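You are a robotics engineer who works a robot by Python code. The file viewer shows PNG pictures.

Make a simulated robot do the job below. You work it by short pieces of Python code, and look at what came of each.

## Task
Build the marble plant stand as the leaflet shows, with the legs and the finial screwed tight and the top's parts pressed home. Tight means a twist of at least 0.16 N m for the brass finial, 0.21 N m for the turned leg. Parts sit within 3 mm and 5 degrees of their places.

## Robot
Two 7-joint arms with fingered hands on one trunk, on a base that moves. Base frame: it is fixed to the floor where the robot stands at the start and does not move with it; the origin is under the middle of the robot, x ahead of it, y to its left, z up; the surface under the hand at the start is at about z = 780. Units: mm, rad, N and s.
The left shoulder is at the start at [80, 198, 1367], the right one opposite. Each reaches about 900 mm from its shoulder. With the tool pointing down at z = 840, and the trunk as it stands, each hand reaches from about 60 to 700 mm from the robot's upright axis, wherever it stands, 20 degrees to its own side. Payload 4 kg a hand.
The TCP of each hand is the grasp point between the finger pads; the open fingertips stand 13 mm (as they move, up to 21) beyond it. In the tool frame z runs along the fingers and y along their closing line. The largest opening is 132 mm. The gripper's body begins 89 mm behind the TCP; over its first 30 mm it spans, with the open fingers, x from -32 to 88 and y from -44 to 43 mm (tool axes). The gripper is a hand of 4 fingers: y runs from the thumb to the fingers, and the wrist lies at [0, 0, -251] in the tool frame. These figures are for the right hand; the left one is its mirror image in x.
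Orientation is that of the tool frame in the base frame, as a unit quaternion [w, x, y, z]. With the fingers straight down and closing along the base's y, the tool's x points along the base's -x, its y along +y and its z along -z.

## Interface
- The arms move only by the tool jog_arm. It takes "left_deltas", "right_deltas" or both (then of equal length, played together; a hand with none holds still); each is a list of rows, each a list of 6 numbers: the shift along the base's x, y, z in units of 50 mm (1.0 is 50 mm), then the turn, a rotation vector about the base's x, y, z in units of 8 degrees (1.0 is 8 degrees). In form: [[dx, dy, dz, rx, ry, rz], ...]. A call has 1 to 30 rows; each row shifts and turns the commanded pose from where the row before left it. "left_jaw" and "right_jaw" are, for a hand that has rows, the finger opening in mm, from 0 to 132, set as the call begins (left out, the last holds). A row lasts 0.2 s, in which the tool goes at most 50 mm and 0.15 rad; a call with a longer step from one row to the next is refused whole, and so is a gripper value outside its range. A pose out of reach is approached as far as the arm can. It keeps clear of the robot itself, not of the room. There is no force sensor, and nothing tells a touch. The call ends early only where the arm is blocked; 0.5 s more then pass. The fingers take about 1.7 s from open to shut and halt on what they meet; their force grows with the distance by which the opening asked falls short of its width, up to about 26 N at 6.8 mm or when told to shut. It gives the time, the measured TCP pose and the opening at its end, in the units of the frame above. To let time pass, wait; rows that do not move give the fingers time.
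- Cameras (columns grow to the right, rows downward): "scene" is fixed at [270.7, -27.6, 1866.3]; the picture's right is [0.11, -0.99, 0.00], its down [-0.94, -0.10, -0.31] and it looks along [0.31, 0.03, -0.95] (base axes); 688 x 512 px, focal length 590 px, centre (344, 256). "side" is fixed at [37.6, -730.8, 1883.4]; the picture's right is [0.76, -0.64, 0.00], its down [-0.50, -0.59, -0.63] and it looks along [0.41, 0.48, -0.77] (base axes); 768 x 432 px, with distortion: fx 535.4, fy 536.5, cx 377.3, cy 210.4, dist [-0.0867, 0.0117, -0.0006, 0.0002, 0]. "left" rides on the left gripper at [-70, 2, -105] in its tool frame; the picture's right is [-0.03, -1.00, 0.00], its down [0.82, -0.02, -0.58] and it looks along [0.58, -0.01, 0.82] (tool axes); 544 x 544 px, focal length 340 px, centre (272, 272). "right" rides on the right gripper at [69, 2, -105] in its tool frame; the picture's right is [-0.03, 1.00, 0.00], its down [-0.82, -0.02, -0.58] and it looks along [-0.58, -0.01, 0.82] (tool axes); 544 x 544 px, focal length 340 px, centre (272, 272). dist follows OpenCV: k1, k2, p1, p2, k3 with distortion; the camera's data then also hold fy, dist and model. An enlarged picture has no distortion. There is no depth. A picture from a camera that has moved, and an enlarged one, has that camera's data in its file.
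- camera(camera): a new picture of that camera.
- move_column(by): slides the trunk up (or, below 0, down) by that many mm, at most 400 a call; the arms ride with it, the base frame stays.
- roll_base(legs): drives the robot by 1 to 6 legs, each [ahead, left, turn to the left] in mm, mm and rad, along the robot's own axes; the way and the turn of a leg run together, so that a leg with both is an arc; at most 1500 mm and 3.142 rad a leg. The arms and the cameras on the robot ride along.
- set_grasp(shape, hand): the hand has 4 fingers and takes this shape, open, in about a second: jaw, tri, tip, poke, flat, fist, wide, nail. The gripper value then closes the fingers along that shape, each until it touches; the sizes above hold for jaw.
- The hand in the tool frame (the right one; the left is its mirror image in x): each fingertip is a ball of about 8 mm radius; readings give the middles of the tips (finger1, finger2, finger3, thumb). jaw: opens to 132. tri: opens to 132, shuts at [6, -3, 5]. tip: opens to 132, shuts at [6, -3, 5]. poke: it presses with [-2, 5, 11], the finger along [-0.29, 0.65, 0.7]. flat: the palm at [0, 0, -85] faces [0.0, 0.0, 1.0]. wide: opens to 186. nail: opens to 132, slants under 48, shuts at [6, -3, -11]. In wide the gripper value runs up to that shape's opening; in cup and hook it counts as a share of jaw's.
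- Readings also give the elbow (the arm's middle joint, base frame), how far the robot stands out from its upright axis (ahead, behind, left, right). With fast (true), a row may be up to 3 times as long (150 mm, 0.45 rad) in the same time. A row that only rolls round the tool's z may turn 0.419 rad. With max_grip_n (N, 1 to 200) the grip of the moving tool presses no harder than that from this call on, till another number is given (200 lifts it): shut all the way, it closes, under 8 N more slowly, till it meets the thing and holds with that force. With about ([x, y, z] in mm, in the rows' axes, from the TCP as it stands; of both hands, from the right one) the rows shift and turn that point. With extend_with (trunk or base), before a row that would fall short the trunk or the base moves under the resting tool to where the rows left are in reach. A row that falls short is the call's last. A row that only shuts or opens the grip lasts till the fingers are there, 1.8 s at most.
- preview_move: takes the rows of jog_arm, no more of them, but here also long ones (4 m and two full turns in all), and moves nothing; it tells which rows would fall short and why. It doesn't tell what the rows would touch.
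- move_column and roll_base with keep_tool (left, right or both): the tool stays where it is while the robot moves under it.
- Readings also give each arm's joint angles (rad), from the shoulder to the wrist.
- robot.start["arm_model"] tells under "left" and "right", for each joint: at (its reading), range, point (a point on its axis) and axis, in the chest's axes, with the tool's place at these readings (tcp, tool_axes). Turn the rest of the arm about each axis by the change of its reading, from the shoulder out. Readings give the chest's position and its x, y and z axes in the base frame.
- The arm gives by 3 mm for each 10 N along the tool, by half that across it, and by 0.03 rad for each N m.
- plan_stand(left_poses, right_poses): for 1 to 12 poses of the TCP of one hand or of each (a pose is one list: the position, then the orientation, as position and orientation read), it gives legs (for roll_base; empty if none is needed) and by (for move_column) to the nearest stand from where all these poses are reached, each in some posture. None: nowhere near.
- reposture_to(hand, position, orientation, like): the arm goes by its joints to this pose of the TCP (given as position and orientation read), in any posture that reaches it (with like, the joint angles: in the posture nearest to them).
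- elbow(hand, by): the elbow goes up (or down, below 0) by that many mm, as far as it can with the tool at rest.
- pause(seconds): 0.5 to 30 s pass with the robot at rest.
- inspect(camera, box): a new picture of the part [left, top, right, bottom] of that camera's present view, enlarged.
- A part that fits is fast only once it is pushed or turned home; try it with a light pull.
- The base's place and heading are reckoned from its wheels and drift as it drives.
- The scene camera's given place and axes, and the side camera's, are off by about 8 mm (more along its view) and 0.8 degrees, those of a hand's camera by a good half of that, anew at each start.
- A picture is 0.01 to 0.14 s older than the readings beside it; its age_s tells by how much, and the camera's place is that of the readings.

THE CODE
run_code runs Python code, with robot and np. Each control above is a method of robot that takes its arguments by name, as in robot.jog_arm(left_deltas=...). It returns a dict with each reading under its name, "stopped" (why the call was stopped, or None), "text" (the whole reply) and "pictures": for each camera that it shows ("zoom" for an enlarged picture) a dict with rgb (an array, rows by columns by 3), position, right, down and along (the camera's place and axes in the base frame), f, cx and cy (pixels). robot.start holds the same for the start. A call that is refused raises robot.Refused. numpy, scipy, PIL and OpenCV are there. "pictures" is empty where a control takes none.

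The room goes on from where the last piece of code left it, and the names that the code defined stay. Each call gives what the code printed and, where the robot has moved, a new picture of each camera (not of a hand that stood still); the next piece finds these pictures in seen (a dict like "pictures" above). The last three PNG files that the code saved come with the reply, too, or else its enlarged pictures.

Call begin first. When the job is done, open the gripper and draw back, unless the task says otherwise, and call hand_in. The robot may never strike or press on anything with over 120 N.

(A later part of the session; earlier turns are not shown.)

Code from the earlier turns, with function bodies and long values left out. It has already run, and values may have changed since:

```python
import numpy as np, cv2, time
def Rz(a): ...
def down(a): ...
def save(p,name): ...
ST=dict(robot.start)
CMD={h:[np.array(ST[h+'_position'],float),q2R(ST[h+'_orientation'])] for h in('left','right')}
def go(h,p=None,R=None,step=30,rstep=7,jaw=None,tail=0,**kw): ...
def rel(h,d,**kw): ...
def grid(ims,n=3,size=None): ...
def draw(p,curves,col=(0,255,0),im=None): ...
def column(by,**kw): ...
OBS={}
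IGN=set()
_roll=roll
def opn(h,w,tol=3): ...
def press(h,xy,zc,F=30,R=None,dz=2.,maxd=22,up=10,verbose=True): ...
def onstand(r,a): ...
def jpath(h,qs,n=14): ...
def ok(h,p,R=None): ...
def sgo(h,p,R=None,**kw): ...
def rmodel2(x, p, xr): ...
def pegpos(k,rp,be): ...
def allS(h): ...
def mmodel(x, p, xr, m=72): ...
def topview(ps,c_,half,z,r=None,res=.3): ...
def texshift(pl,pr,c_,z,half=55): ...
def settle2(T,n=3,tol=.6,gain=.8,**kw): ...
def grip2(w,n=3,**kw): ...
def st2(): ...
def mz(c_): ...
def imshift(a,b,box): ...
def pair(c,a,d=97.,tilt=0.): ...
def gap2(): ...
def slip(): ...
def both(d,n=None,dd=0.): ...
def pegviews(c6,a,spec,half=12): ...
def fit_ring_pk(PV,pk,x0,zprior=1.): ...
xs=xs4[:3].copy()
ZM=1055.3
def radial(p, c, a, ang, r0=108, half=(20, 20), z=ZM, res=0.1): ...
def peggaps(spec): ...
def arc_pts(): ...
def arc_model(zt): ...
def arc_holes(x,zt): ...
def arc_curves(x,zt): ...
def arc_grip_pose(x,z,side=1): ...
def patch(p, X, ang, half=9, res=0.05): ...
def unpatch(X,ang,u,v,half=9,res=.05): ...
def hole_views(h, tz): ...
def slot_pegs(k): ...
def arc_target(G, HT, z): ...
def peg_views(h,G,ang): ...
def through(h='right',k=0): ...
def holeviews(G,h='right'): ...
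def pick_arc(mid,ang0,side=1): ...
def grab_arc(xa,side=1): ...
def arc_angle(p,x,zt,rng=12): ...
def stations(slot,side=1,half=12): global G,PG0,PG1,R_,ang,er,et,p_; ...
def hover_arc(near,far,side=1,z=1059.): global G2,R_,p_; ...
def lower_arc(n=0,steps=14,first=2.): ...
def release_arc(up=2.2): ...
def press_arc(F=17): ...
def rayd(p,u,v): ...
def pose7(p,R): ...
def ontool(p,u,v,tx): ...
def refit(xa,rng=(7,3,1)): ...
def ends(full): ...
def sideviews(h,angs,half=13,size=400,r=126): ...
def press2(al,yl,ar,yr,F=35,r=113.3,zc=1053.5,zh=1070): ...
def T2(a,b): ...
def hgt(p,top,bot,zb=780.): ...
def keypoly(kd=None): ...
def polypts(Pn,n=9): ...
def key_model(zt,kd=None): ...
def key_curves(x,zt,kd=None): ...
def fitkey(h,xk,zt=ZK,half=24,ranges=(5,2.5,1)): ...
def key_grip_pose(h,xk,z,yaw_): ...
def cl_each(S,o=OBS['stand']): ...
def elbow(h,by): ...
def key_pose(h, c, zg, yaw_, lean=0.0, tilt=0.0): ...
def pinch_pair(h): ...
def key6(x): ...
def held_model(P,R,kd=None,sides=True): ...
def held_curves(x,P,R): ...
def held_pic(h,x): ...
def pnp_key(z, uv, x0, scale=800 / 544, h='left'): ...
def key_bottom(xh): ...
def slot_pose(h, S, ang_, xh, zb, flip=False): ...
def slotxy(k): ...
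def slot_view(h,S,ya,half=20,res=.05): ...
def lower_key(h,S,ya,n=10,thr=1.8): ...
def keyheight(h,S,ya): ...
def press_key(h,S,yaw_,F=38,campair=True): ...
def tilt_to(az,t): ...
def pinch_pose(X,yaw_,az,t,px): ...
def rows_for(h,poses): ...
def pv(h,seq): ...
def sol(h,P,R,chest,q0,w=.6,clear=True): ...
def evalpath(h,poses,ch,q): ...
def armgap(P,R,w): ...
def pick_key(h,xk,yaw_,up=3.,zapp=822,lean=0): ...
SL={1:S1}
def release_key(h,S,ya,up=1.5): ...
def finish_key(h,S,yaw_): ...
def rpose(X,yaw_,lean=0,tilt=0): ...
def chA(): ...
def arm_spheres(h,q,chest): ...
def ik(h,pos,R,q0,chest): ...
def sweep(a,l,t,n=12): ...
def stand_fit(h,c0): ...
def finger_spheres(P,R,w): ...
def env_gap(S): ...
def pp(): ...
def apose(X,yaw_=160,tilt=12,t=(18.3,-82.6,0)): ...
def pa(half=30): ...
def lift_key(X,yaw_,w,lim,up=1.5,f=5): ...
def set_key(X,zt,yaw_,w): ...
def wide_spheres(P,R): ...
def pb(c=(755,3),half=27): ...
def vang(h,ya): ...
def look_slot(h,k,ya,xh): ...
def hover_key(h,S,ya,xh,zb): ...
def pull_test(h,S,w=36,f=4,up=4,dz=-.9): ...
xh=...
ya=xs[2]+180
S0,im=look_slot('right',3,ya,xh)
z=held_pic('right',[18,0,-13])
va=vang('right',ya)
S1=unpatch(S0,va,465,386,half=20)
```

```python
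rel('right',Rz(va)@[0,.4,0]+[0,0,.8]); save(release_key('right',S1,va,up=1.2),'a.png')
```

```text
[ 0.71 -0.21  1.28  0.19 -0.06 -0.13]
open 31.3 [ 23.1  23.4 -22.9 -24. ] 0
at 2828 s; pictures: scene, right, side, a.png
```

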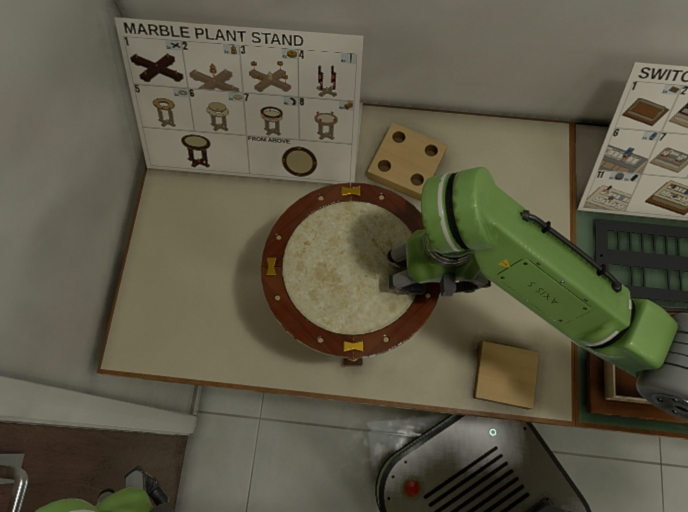

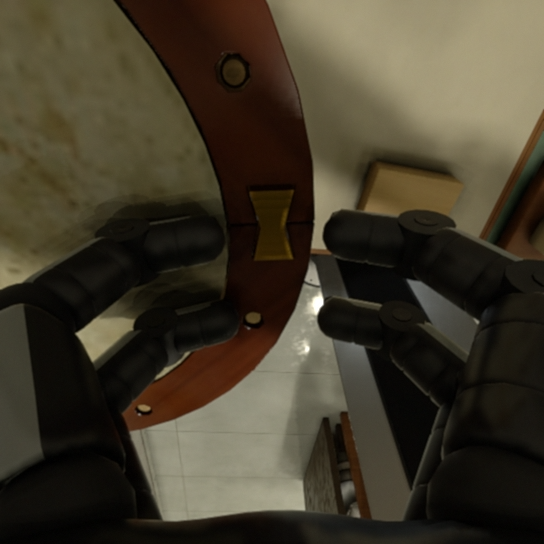

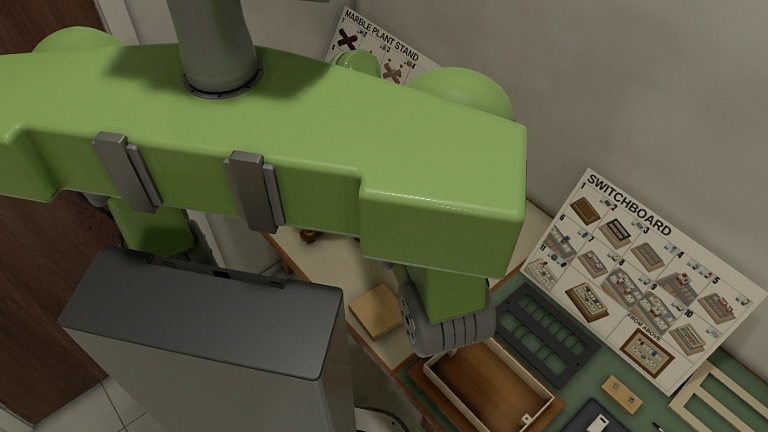

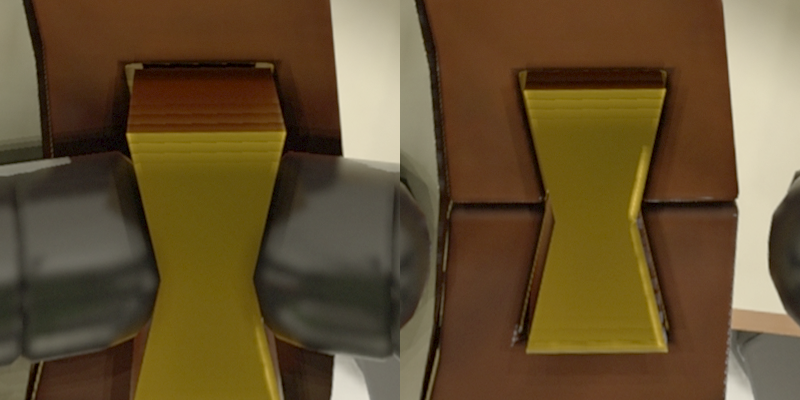

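```python
a_=press_key('right',S1,xs[2]+90,F=36); b_=pull_test('right',S1)
save(grid([b_[:,i*400:(i+1)*400] for i in range(4)]+[a_[:,:400],a_[:,400:]],4),'a.png')
```

```text
z [1060.3 1058.3 1056.6 1055.3 1054.9 1055.3 1054.9 1055.  1054.2 1054.1 1054.2 1053.1 1053.  1053.3] 
lag [-0.2 -0.7 -0.9 -0.7  0.4  2.3  3.4  5.   5.7  7.1  8.7  9.1 10.5 12.3] end [ 0.85 -0.53 12.27  0.18 -0.74 -0.03] tips [  4.1 -12.3   4.7 -10.6  -3.6 -10.9  -6.2 -13.1]
open 27.6 [ 23.1  22.7 -22.3 -22.7] 0
open 33.5 [ 26.3  26.1 -25.4 -25.2] 0
probe cmd z 1052.5 [-0.6 -0.4  0.2 -0.1  0.7]
contact 1053.1835270032152
gap 36.3 10.2 [18.5, 6.8, -6.4, -17.8]
gap 36.3 10.1 [18.5, 6.8, -6.4, -17.8]
[ 0.81 -0.44 -0.31  0.07 -0.09  0.06] [ 18.5  17.9 -10.2  18.8 -18.7 -10.1]
[ 0.45 -1.18 -1.97  0.16  0.01  0.02] [ 18.5  17.9 -10.2  18.8 -18.7 -10.1]
at 2858 s; pictures: scene, right, side, a.png
```

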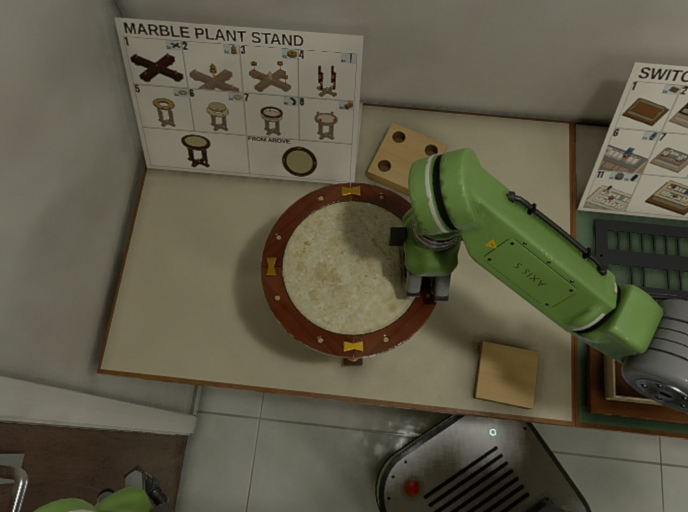

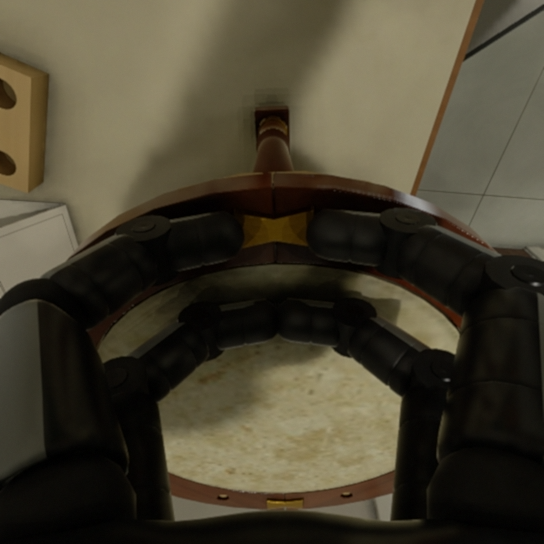

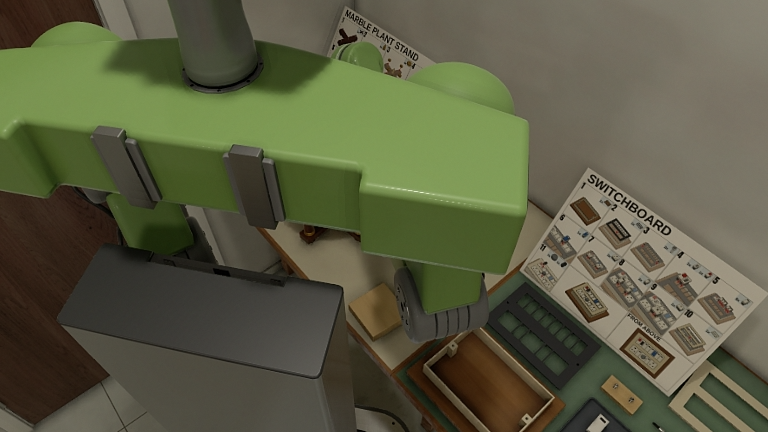

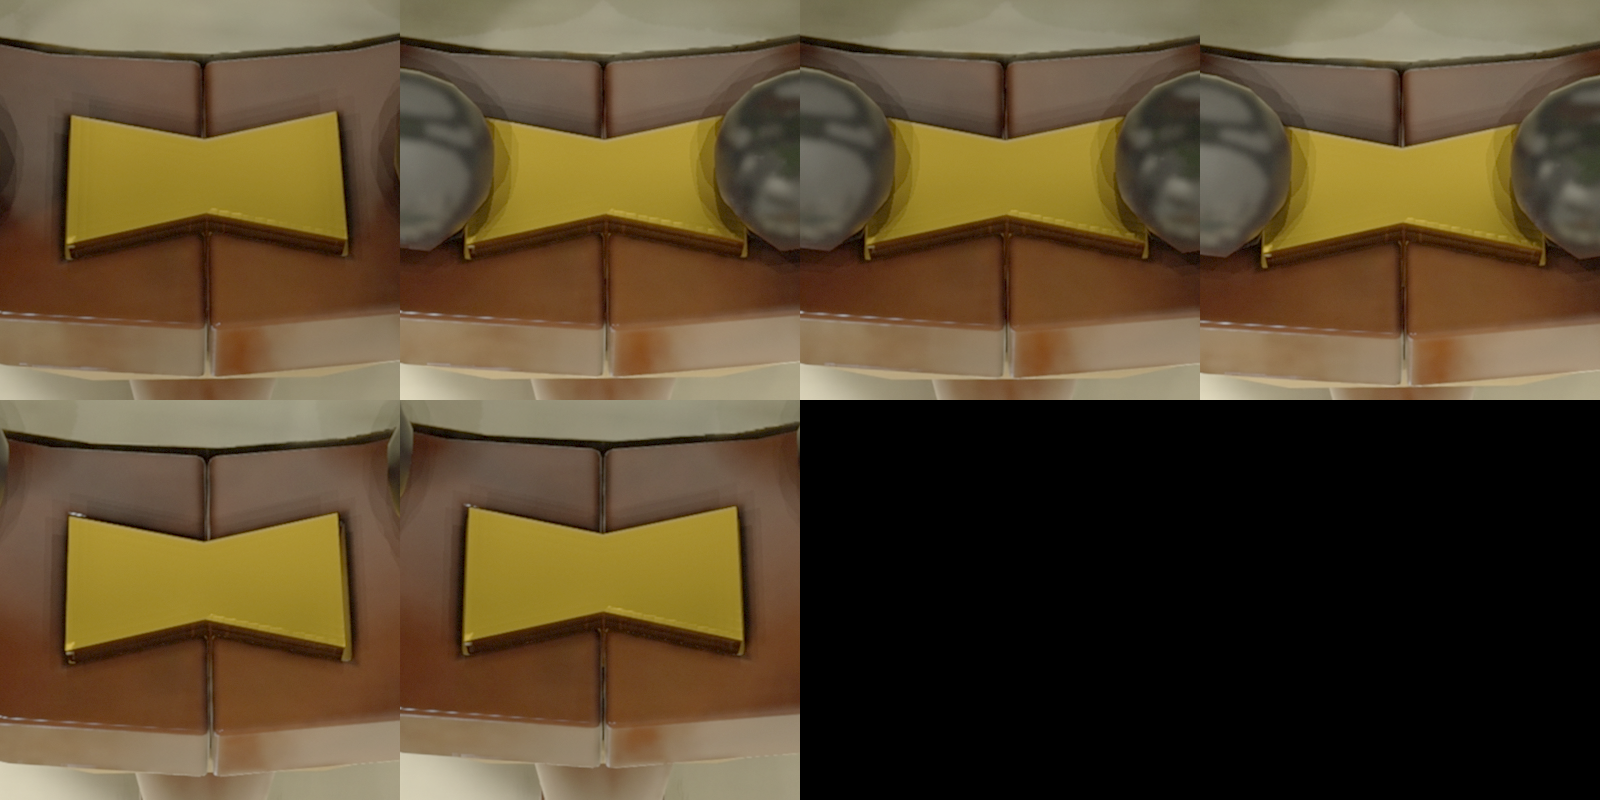

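```python
IGN.update(OBS)
rel('right',[0,0,-2])
opn('right',44)
rel('right',[0,0,27],step=6)
print(ST.keys() if hasattr(ST,'keys') else ST)
print(CMD)
```

```text
open 43.6 [ 33.3  29.5 -30.6 -30.1] 0
dict_keys(['stopped', 'text', 'time_s', 'left_position', 'left_orientation', 'left_width', 'left_shape', 'left_fingertips', 'left_joint angles', 'left_elbow', 'right_position', 'right_orientation', 'right_width', 'right_shape', 'right_fingertips', 'right_joint angles', 'right_elbow', 'trunk travel left (down, up)', 'robot x, y, heading', 'stands out', 'chest position', 'chest axes', 'pictures', 'arm_model', 'right hand out of reach, approached as far as the arm can', "right joints allow a turn about the tool's z of", "left joints allow a turn about the tool's z of", 'left hand out of reach, approached as far as the arm can'])
{'left': [array([ 148.83,  187.04, 1103.09]), array([[ 0.71, -0.71, -0.  ],
       [-0.71, -0.71,  0.01],
       [-0.01, -0.  , -1.  ]])], 'right': [array([ 530.99,  -82.58, 1081.28]), array([[ 0.14, -0.99,  0.  ],
       [-0.99, -0.14,  0.  ],
       [ 0.  ,  0.  , -1.  ]])]}
roll (a, l=0, t=0, **kw)
at 2861 s; pictures: scene, right, side
```

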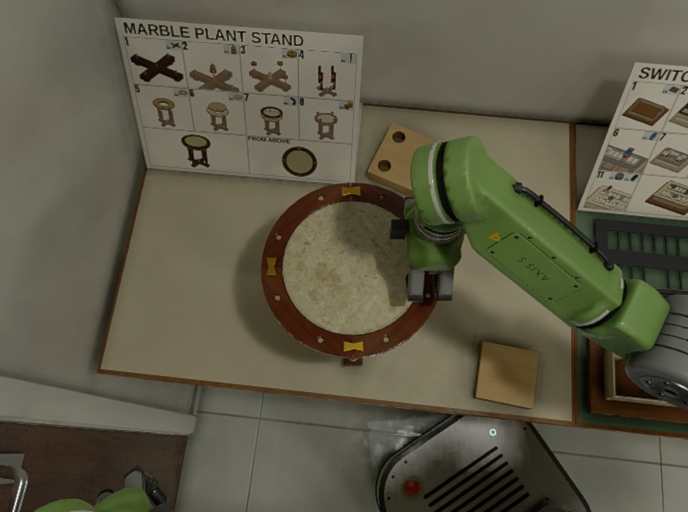

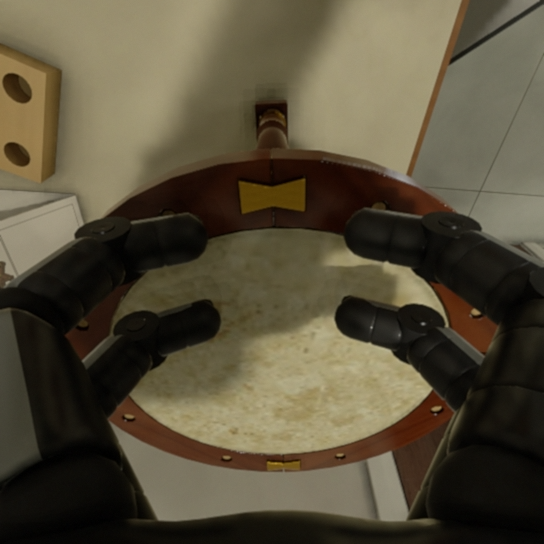

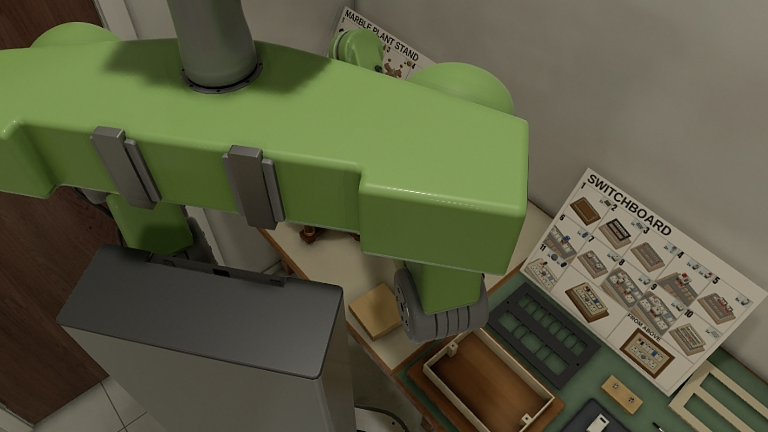

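```python
img=press_key('right',S1,xs[2]+90,F=30)
save(img,'/tmp/k4.png') if 'save' in globals() else None
```

```text
z [1061.  1059.4 1057.2 1057.1 1055.4 1055.3 1055.3 1054.2 1054.1 1054.2 1053.  1052.9 1053.5] 
lag [ 0.5  0.4 -0.3  1.1  0.9  2.3  3.8  4.2  5.6  7.2  7.5  8.9 11. ] end [ 0.03  0.73 11.05 -0.14 -0.35 -0.02] tips [  3.9 -12.9   5.1 -10.6  -5.3 -11.2  -6.1 -13.3]
open 29.6 [ 22.8  23.  -22.9 -23.2] 0
at 2877 s; pictures: scene, right, side, k4.png
```

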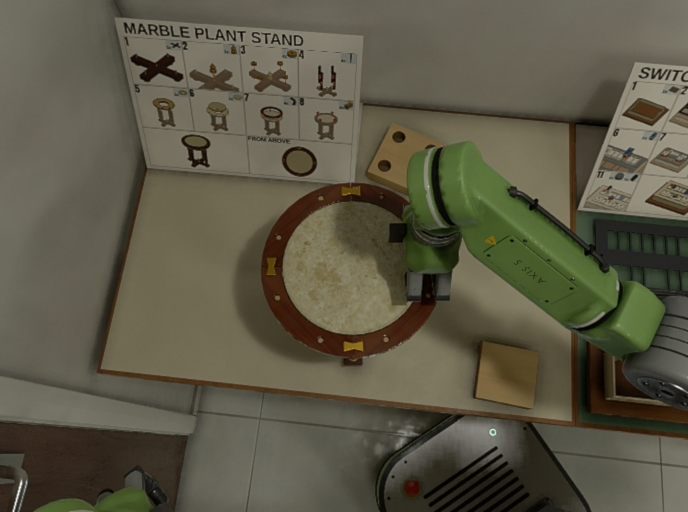

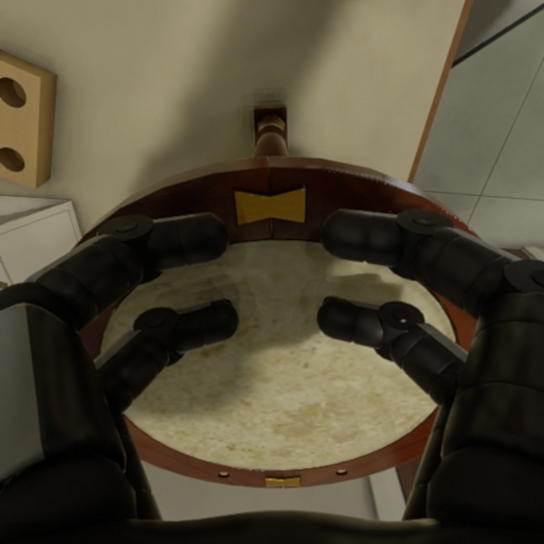

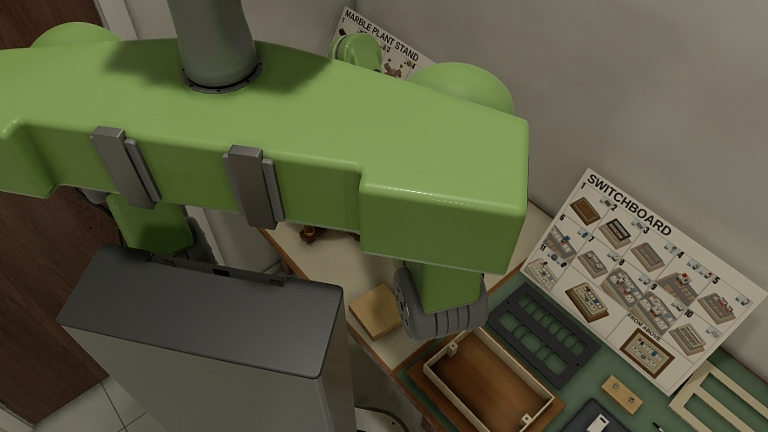

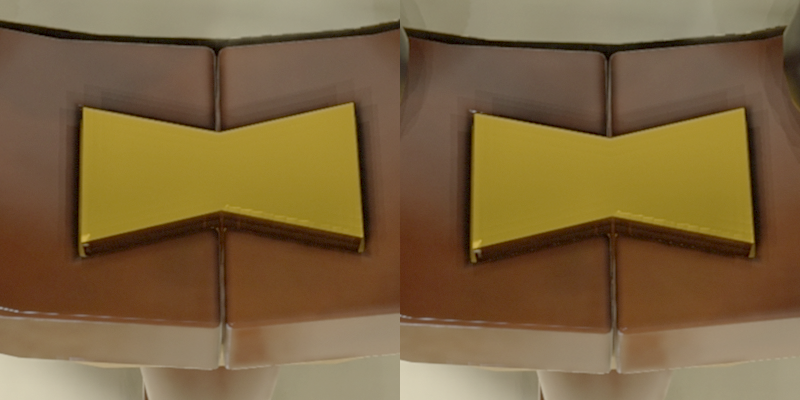

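```python
IGN.update(OBS)
try:
    go('right',np.r_[CMD['right'][0][:2],1084],None,step=6)
    sgo('right',[640,-290,1084],None)
finally: IGN.clear()
print(ST['right_position'],ST['left_position'],ST['robot x, y, heading'],ST['chest position'])
print(cl_each(allS('right')).min(),cl_each(allS('left')).min())
a=robot.inspect(camera='scene',box=[240,160,470,390])
b=robot.inspect(camera='scene',box=[110,10,370,190])
```

```text
[638.5, -289.7, 1083.8] [152.5, 191.9, 1103.6] [171.8, -370.7, 0.698] [172.0, -372.6, 1426.8]
163.78751697882814 249.71029836523581
at 2881 s; pictures: scene, right, side, 6264_zoom.png, 6265_zoom.png
```

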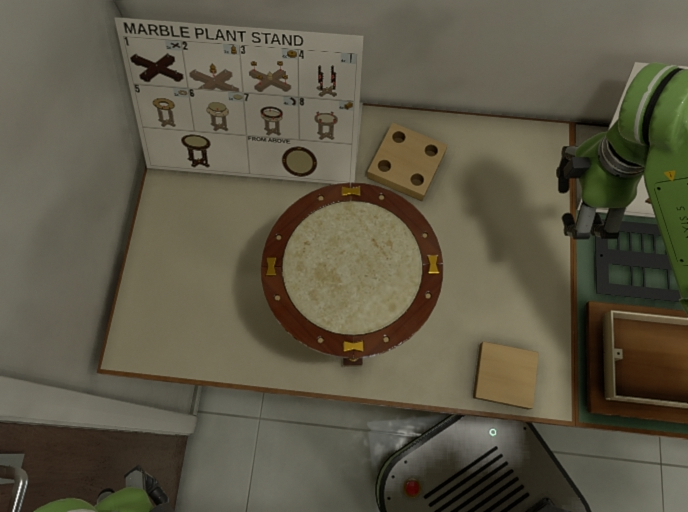

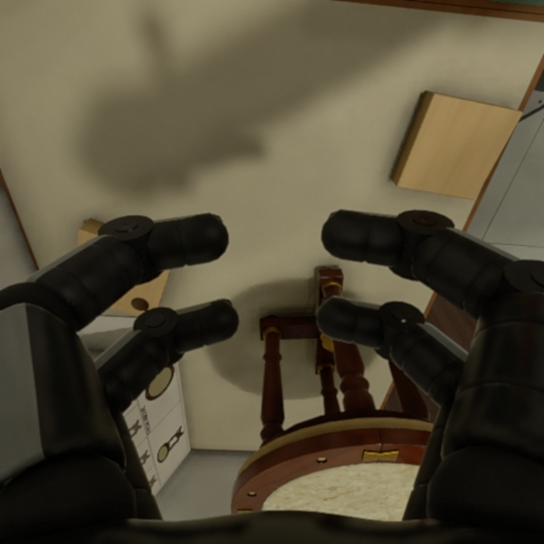

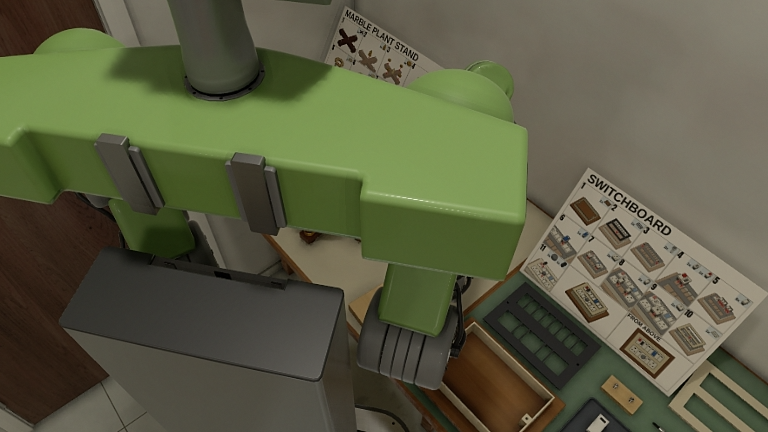

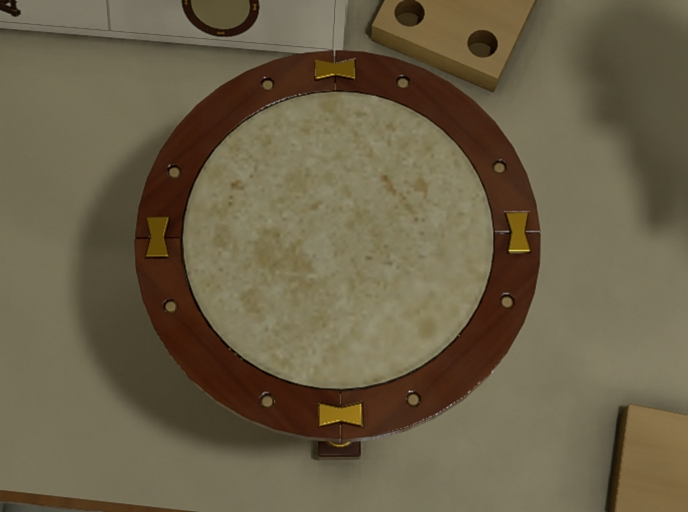

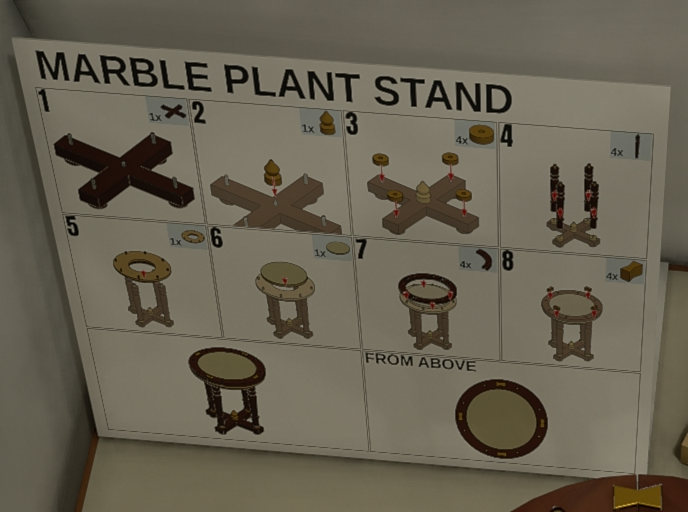

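```python
opn('right',100)
from PIL import Image
s0=robot.start['pictures']['scene']['rgb']; s1=robot.camera(camera='scene')['pictures']['scene']['rgb']
Image.fromarray(np.hstack([s0,s1]).astype(np.uint8)).save('/tmp/cmp.png')
z=robot.inspect(camera='right',box=[210,240,450,480])['pictures']['zoom']['rgb']
Image.fromarray(np.clip(z.astype(float)*1.6,0,255).astype(np.uint8)).save('/tmp/base.png')
```

```text
open 98.7 [ 57.6  57.7 -56.8 -58.1] 0
at 2883 s; pictures: scene, right, side, cmp.png, base.png
```

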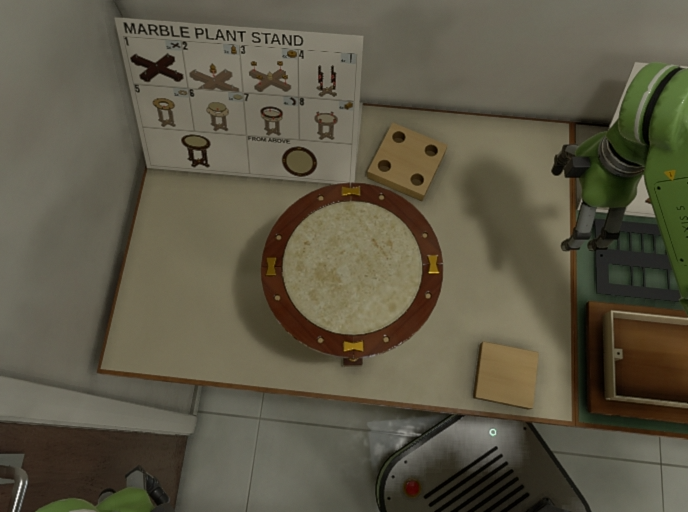

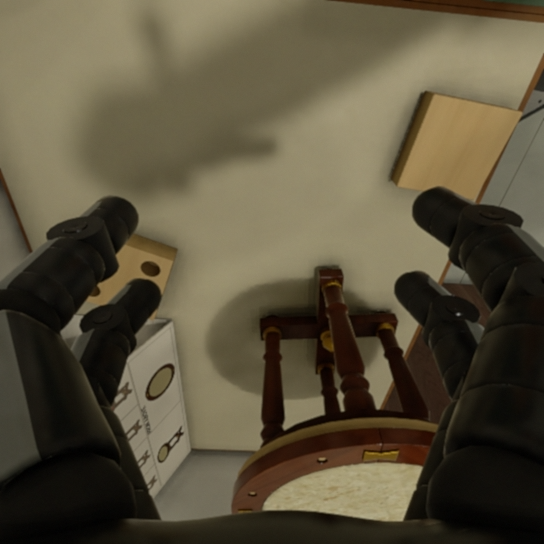

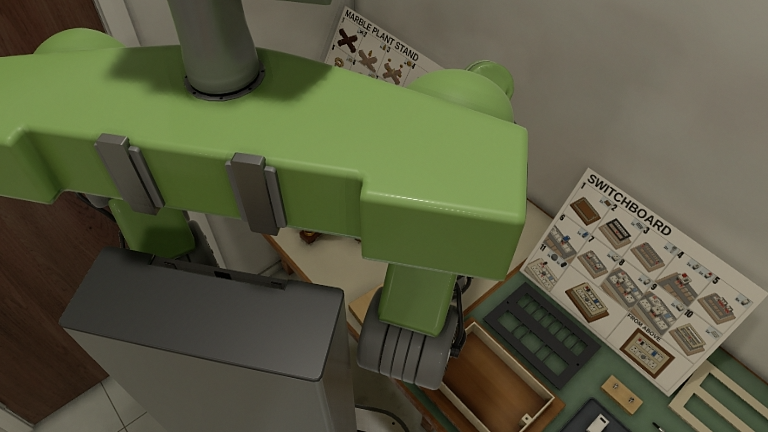

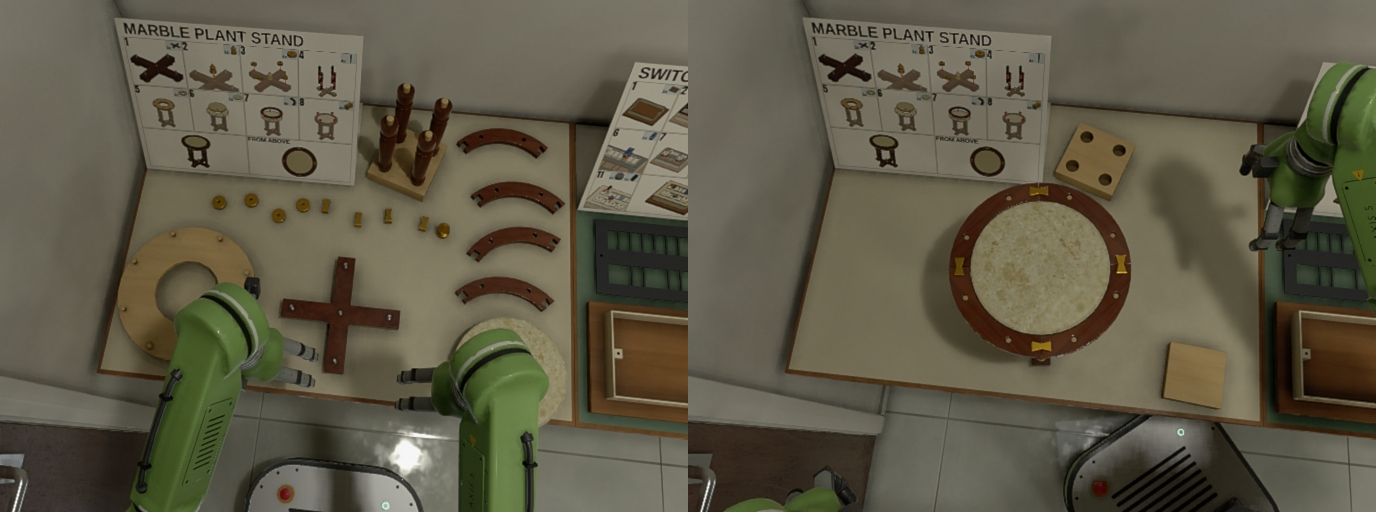

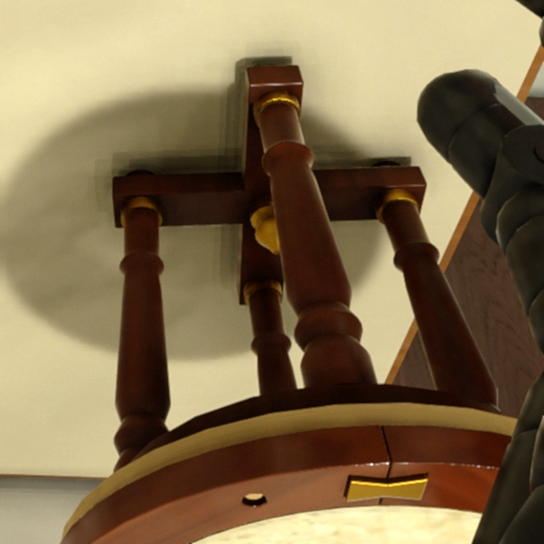

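```python
opn('left',90)
ok=sweep(-150,0,0)
print(ok)
if ok: _roll(-150,0,0)
r=robot.pause(seconds=3)
print(r['robot x, y, heading'],r['left_position'],r['right_position'],r['left_width'],r['right_width'],r['stopped'])
a=robot.inspect(camera='scene',box=[230,120,560,420])
```

```text
open 88.4 [ 52.9  52.1 -53.2 -52.9] 0
end [  57. -467.    0.] stand 167.0 ymax 260.0 xmax 715.0
True
base [60.5, -468.3, 0.702] []
[60.0, -468.7, 0.702] [40.9, 95.2, 1100.7] [525.2, -385.1, 1085.2] 88.4 98.7 None
at 2889 s; pictures: scene, right, left, side, 6274_zoom.png
```

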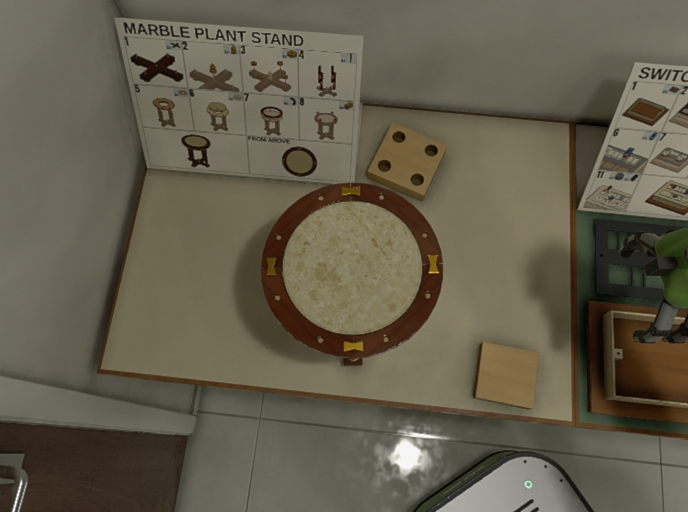

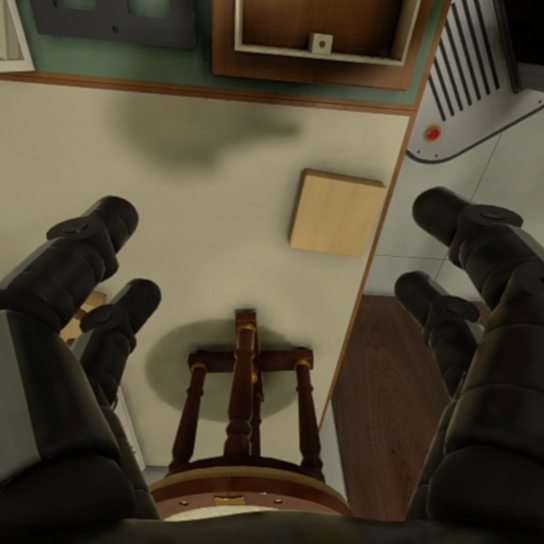

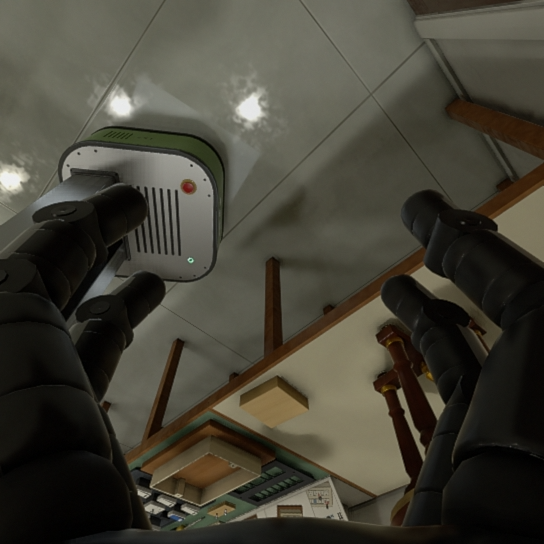

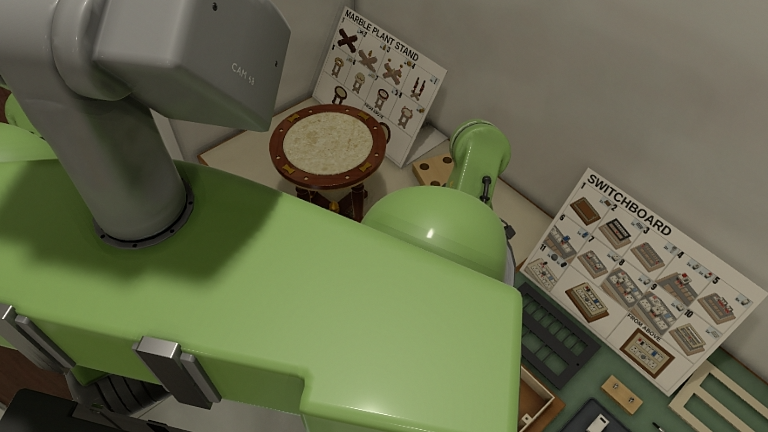

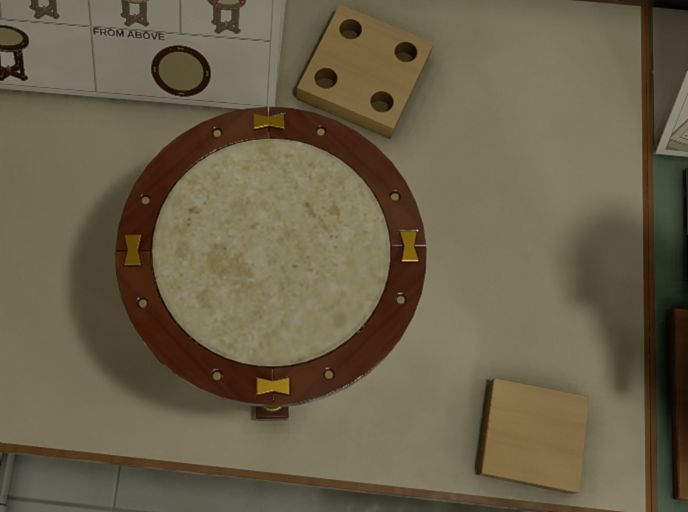

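Request:
hand_in()

```text
Handed in.
```

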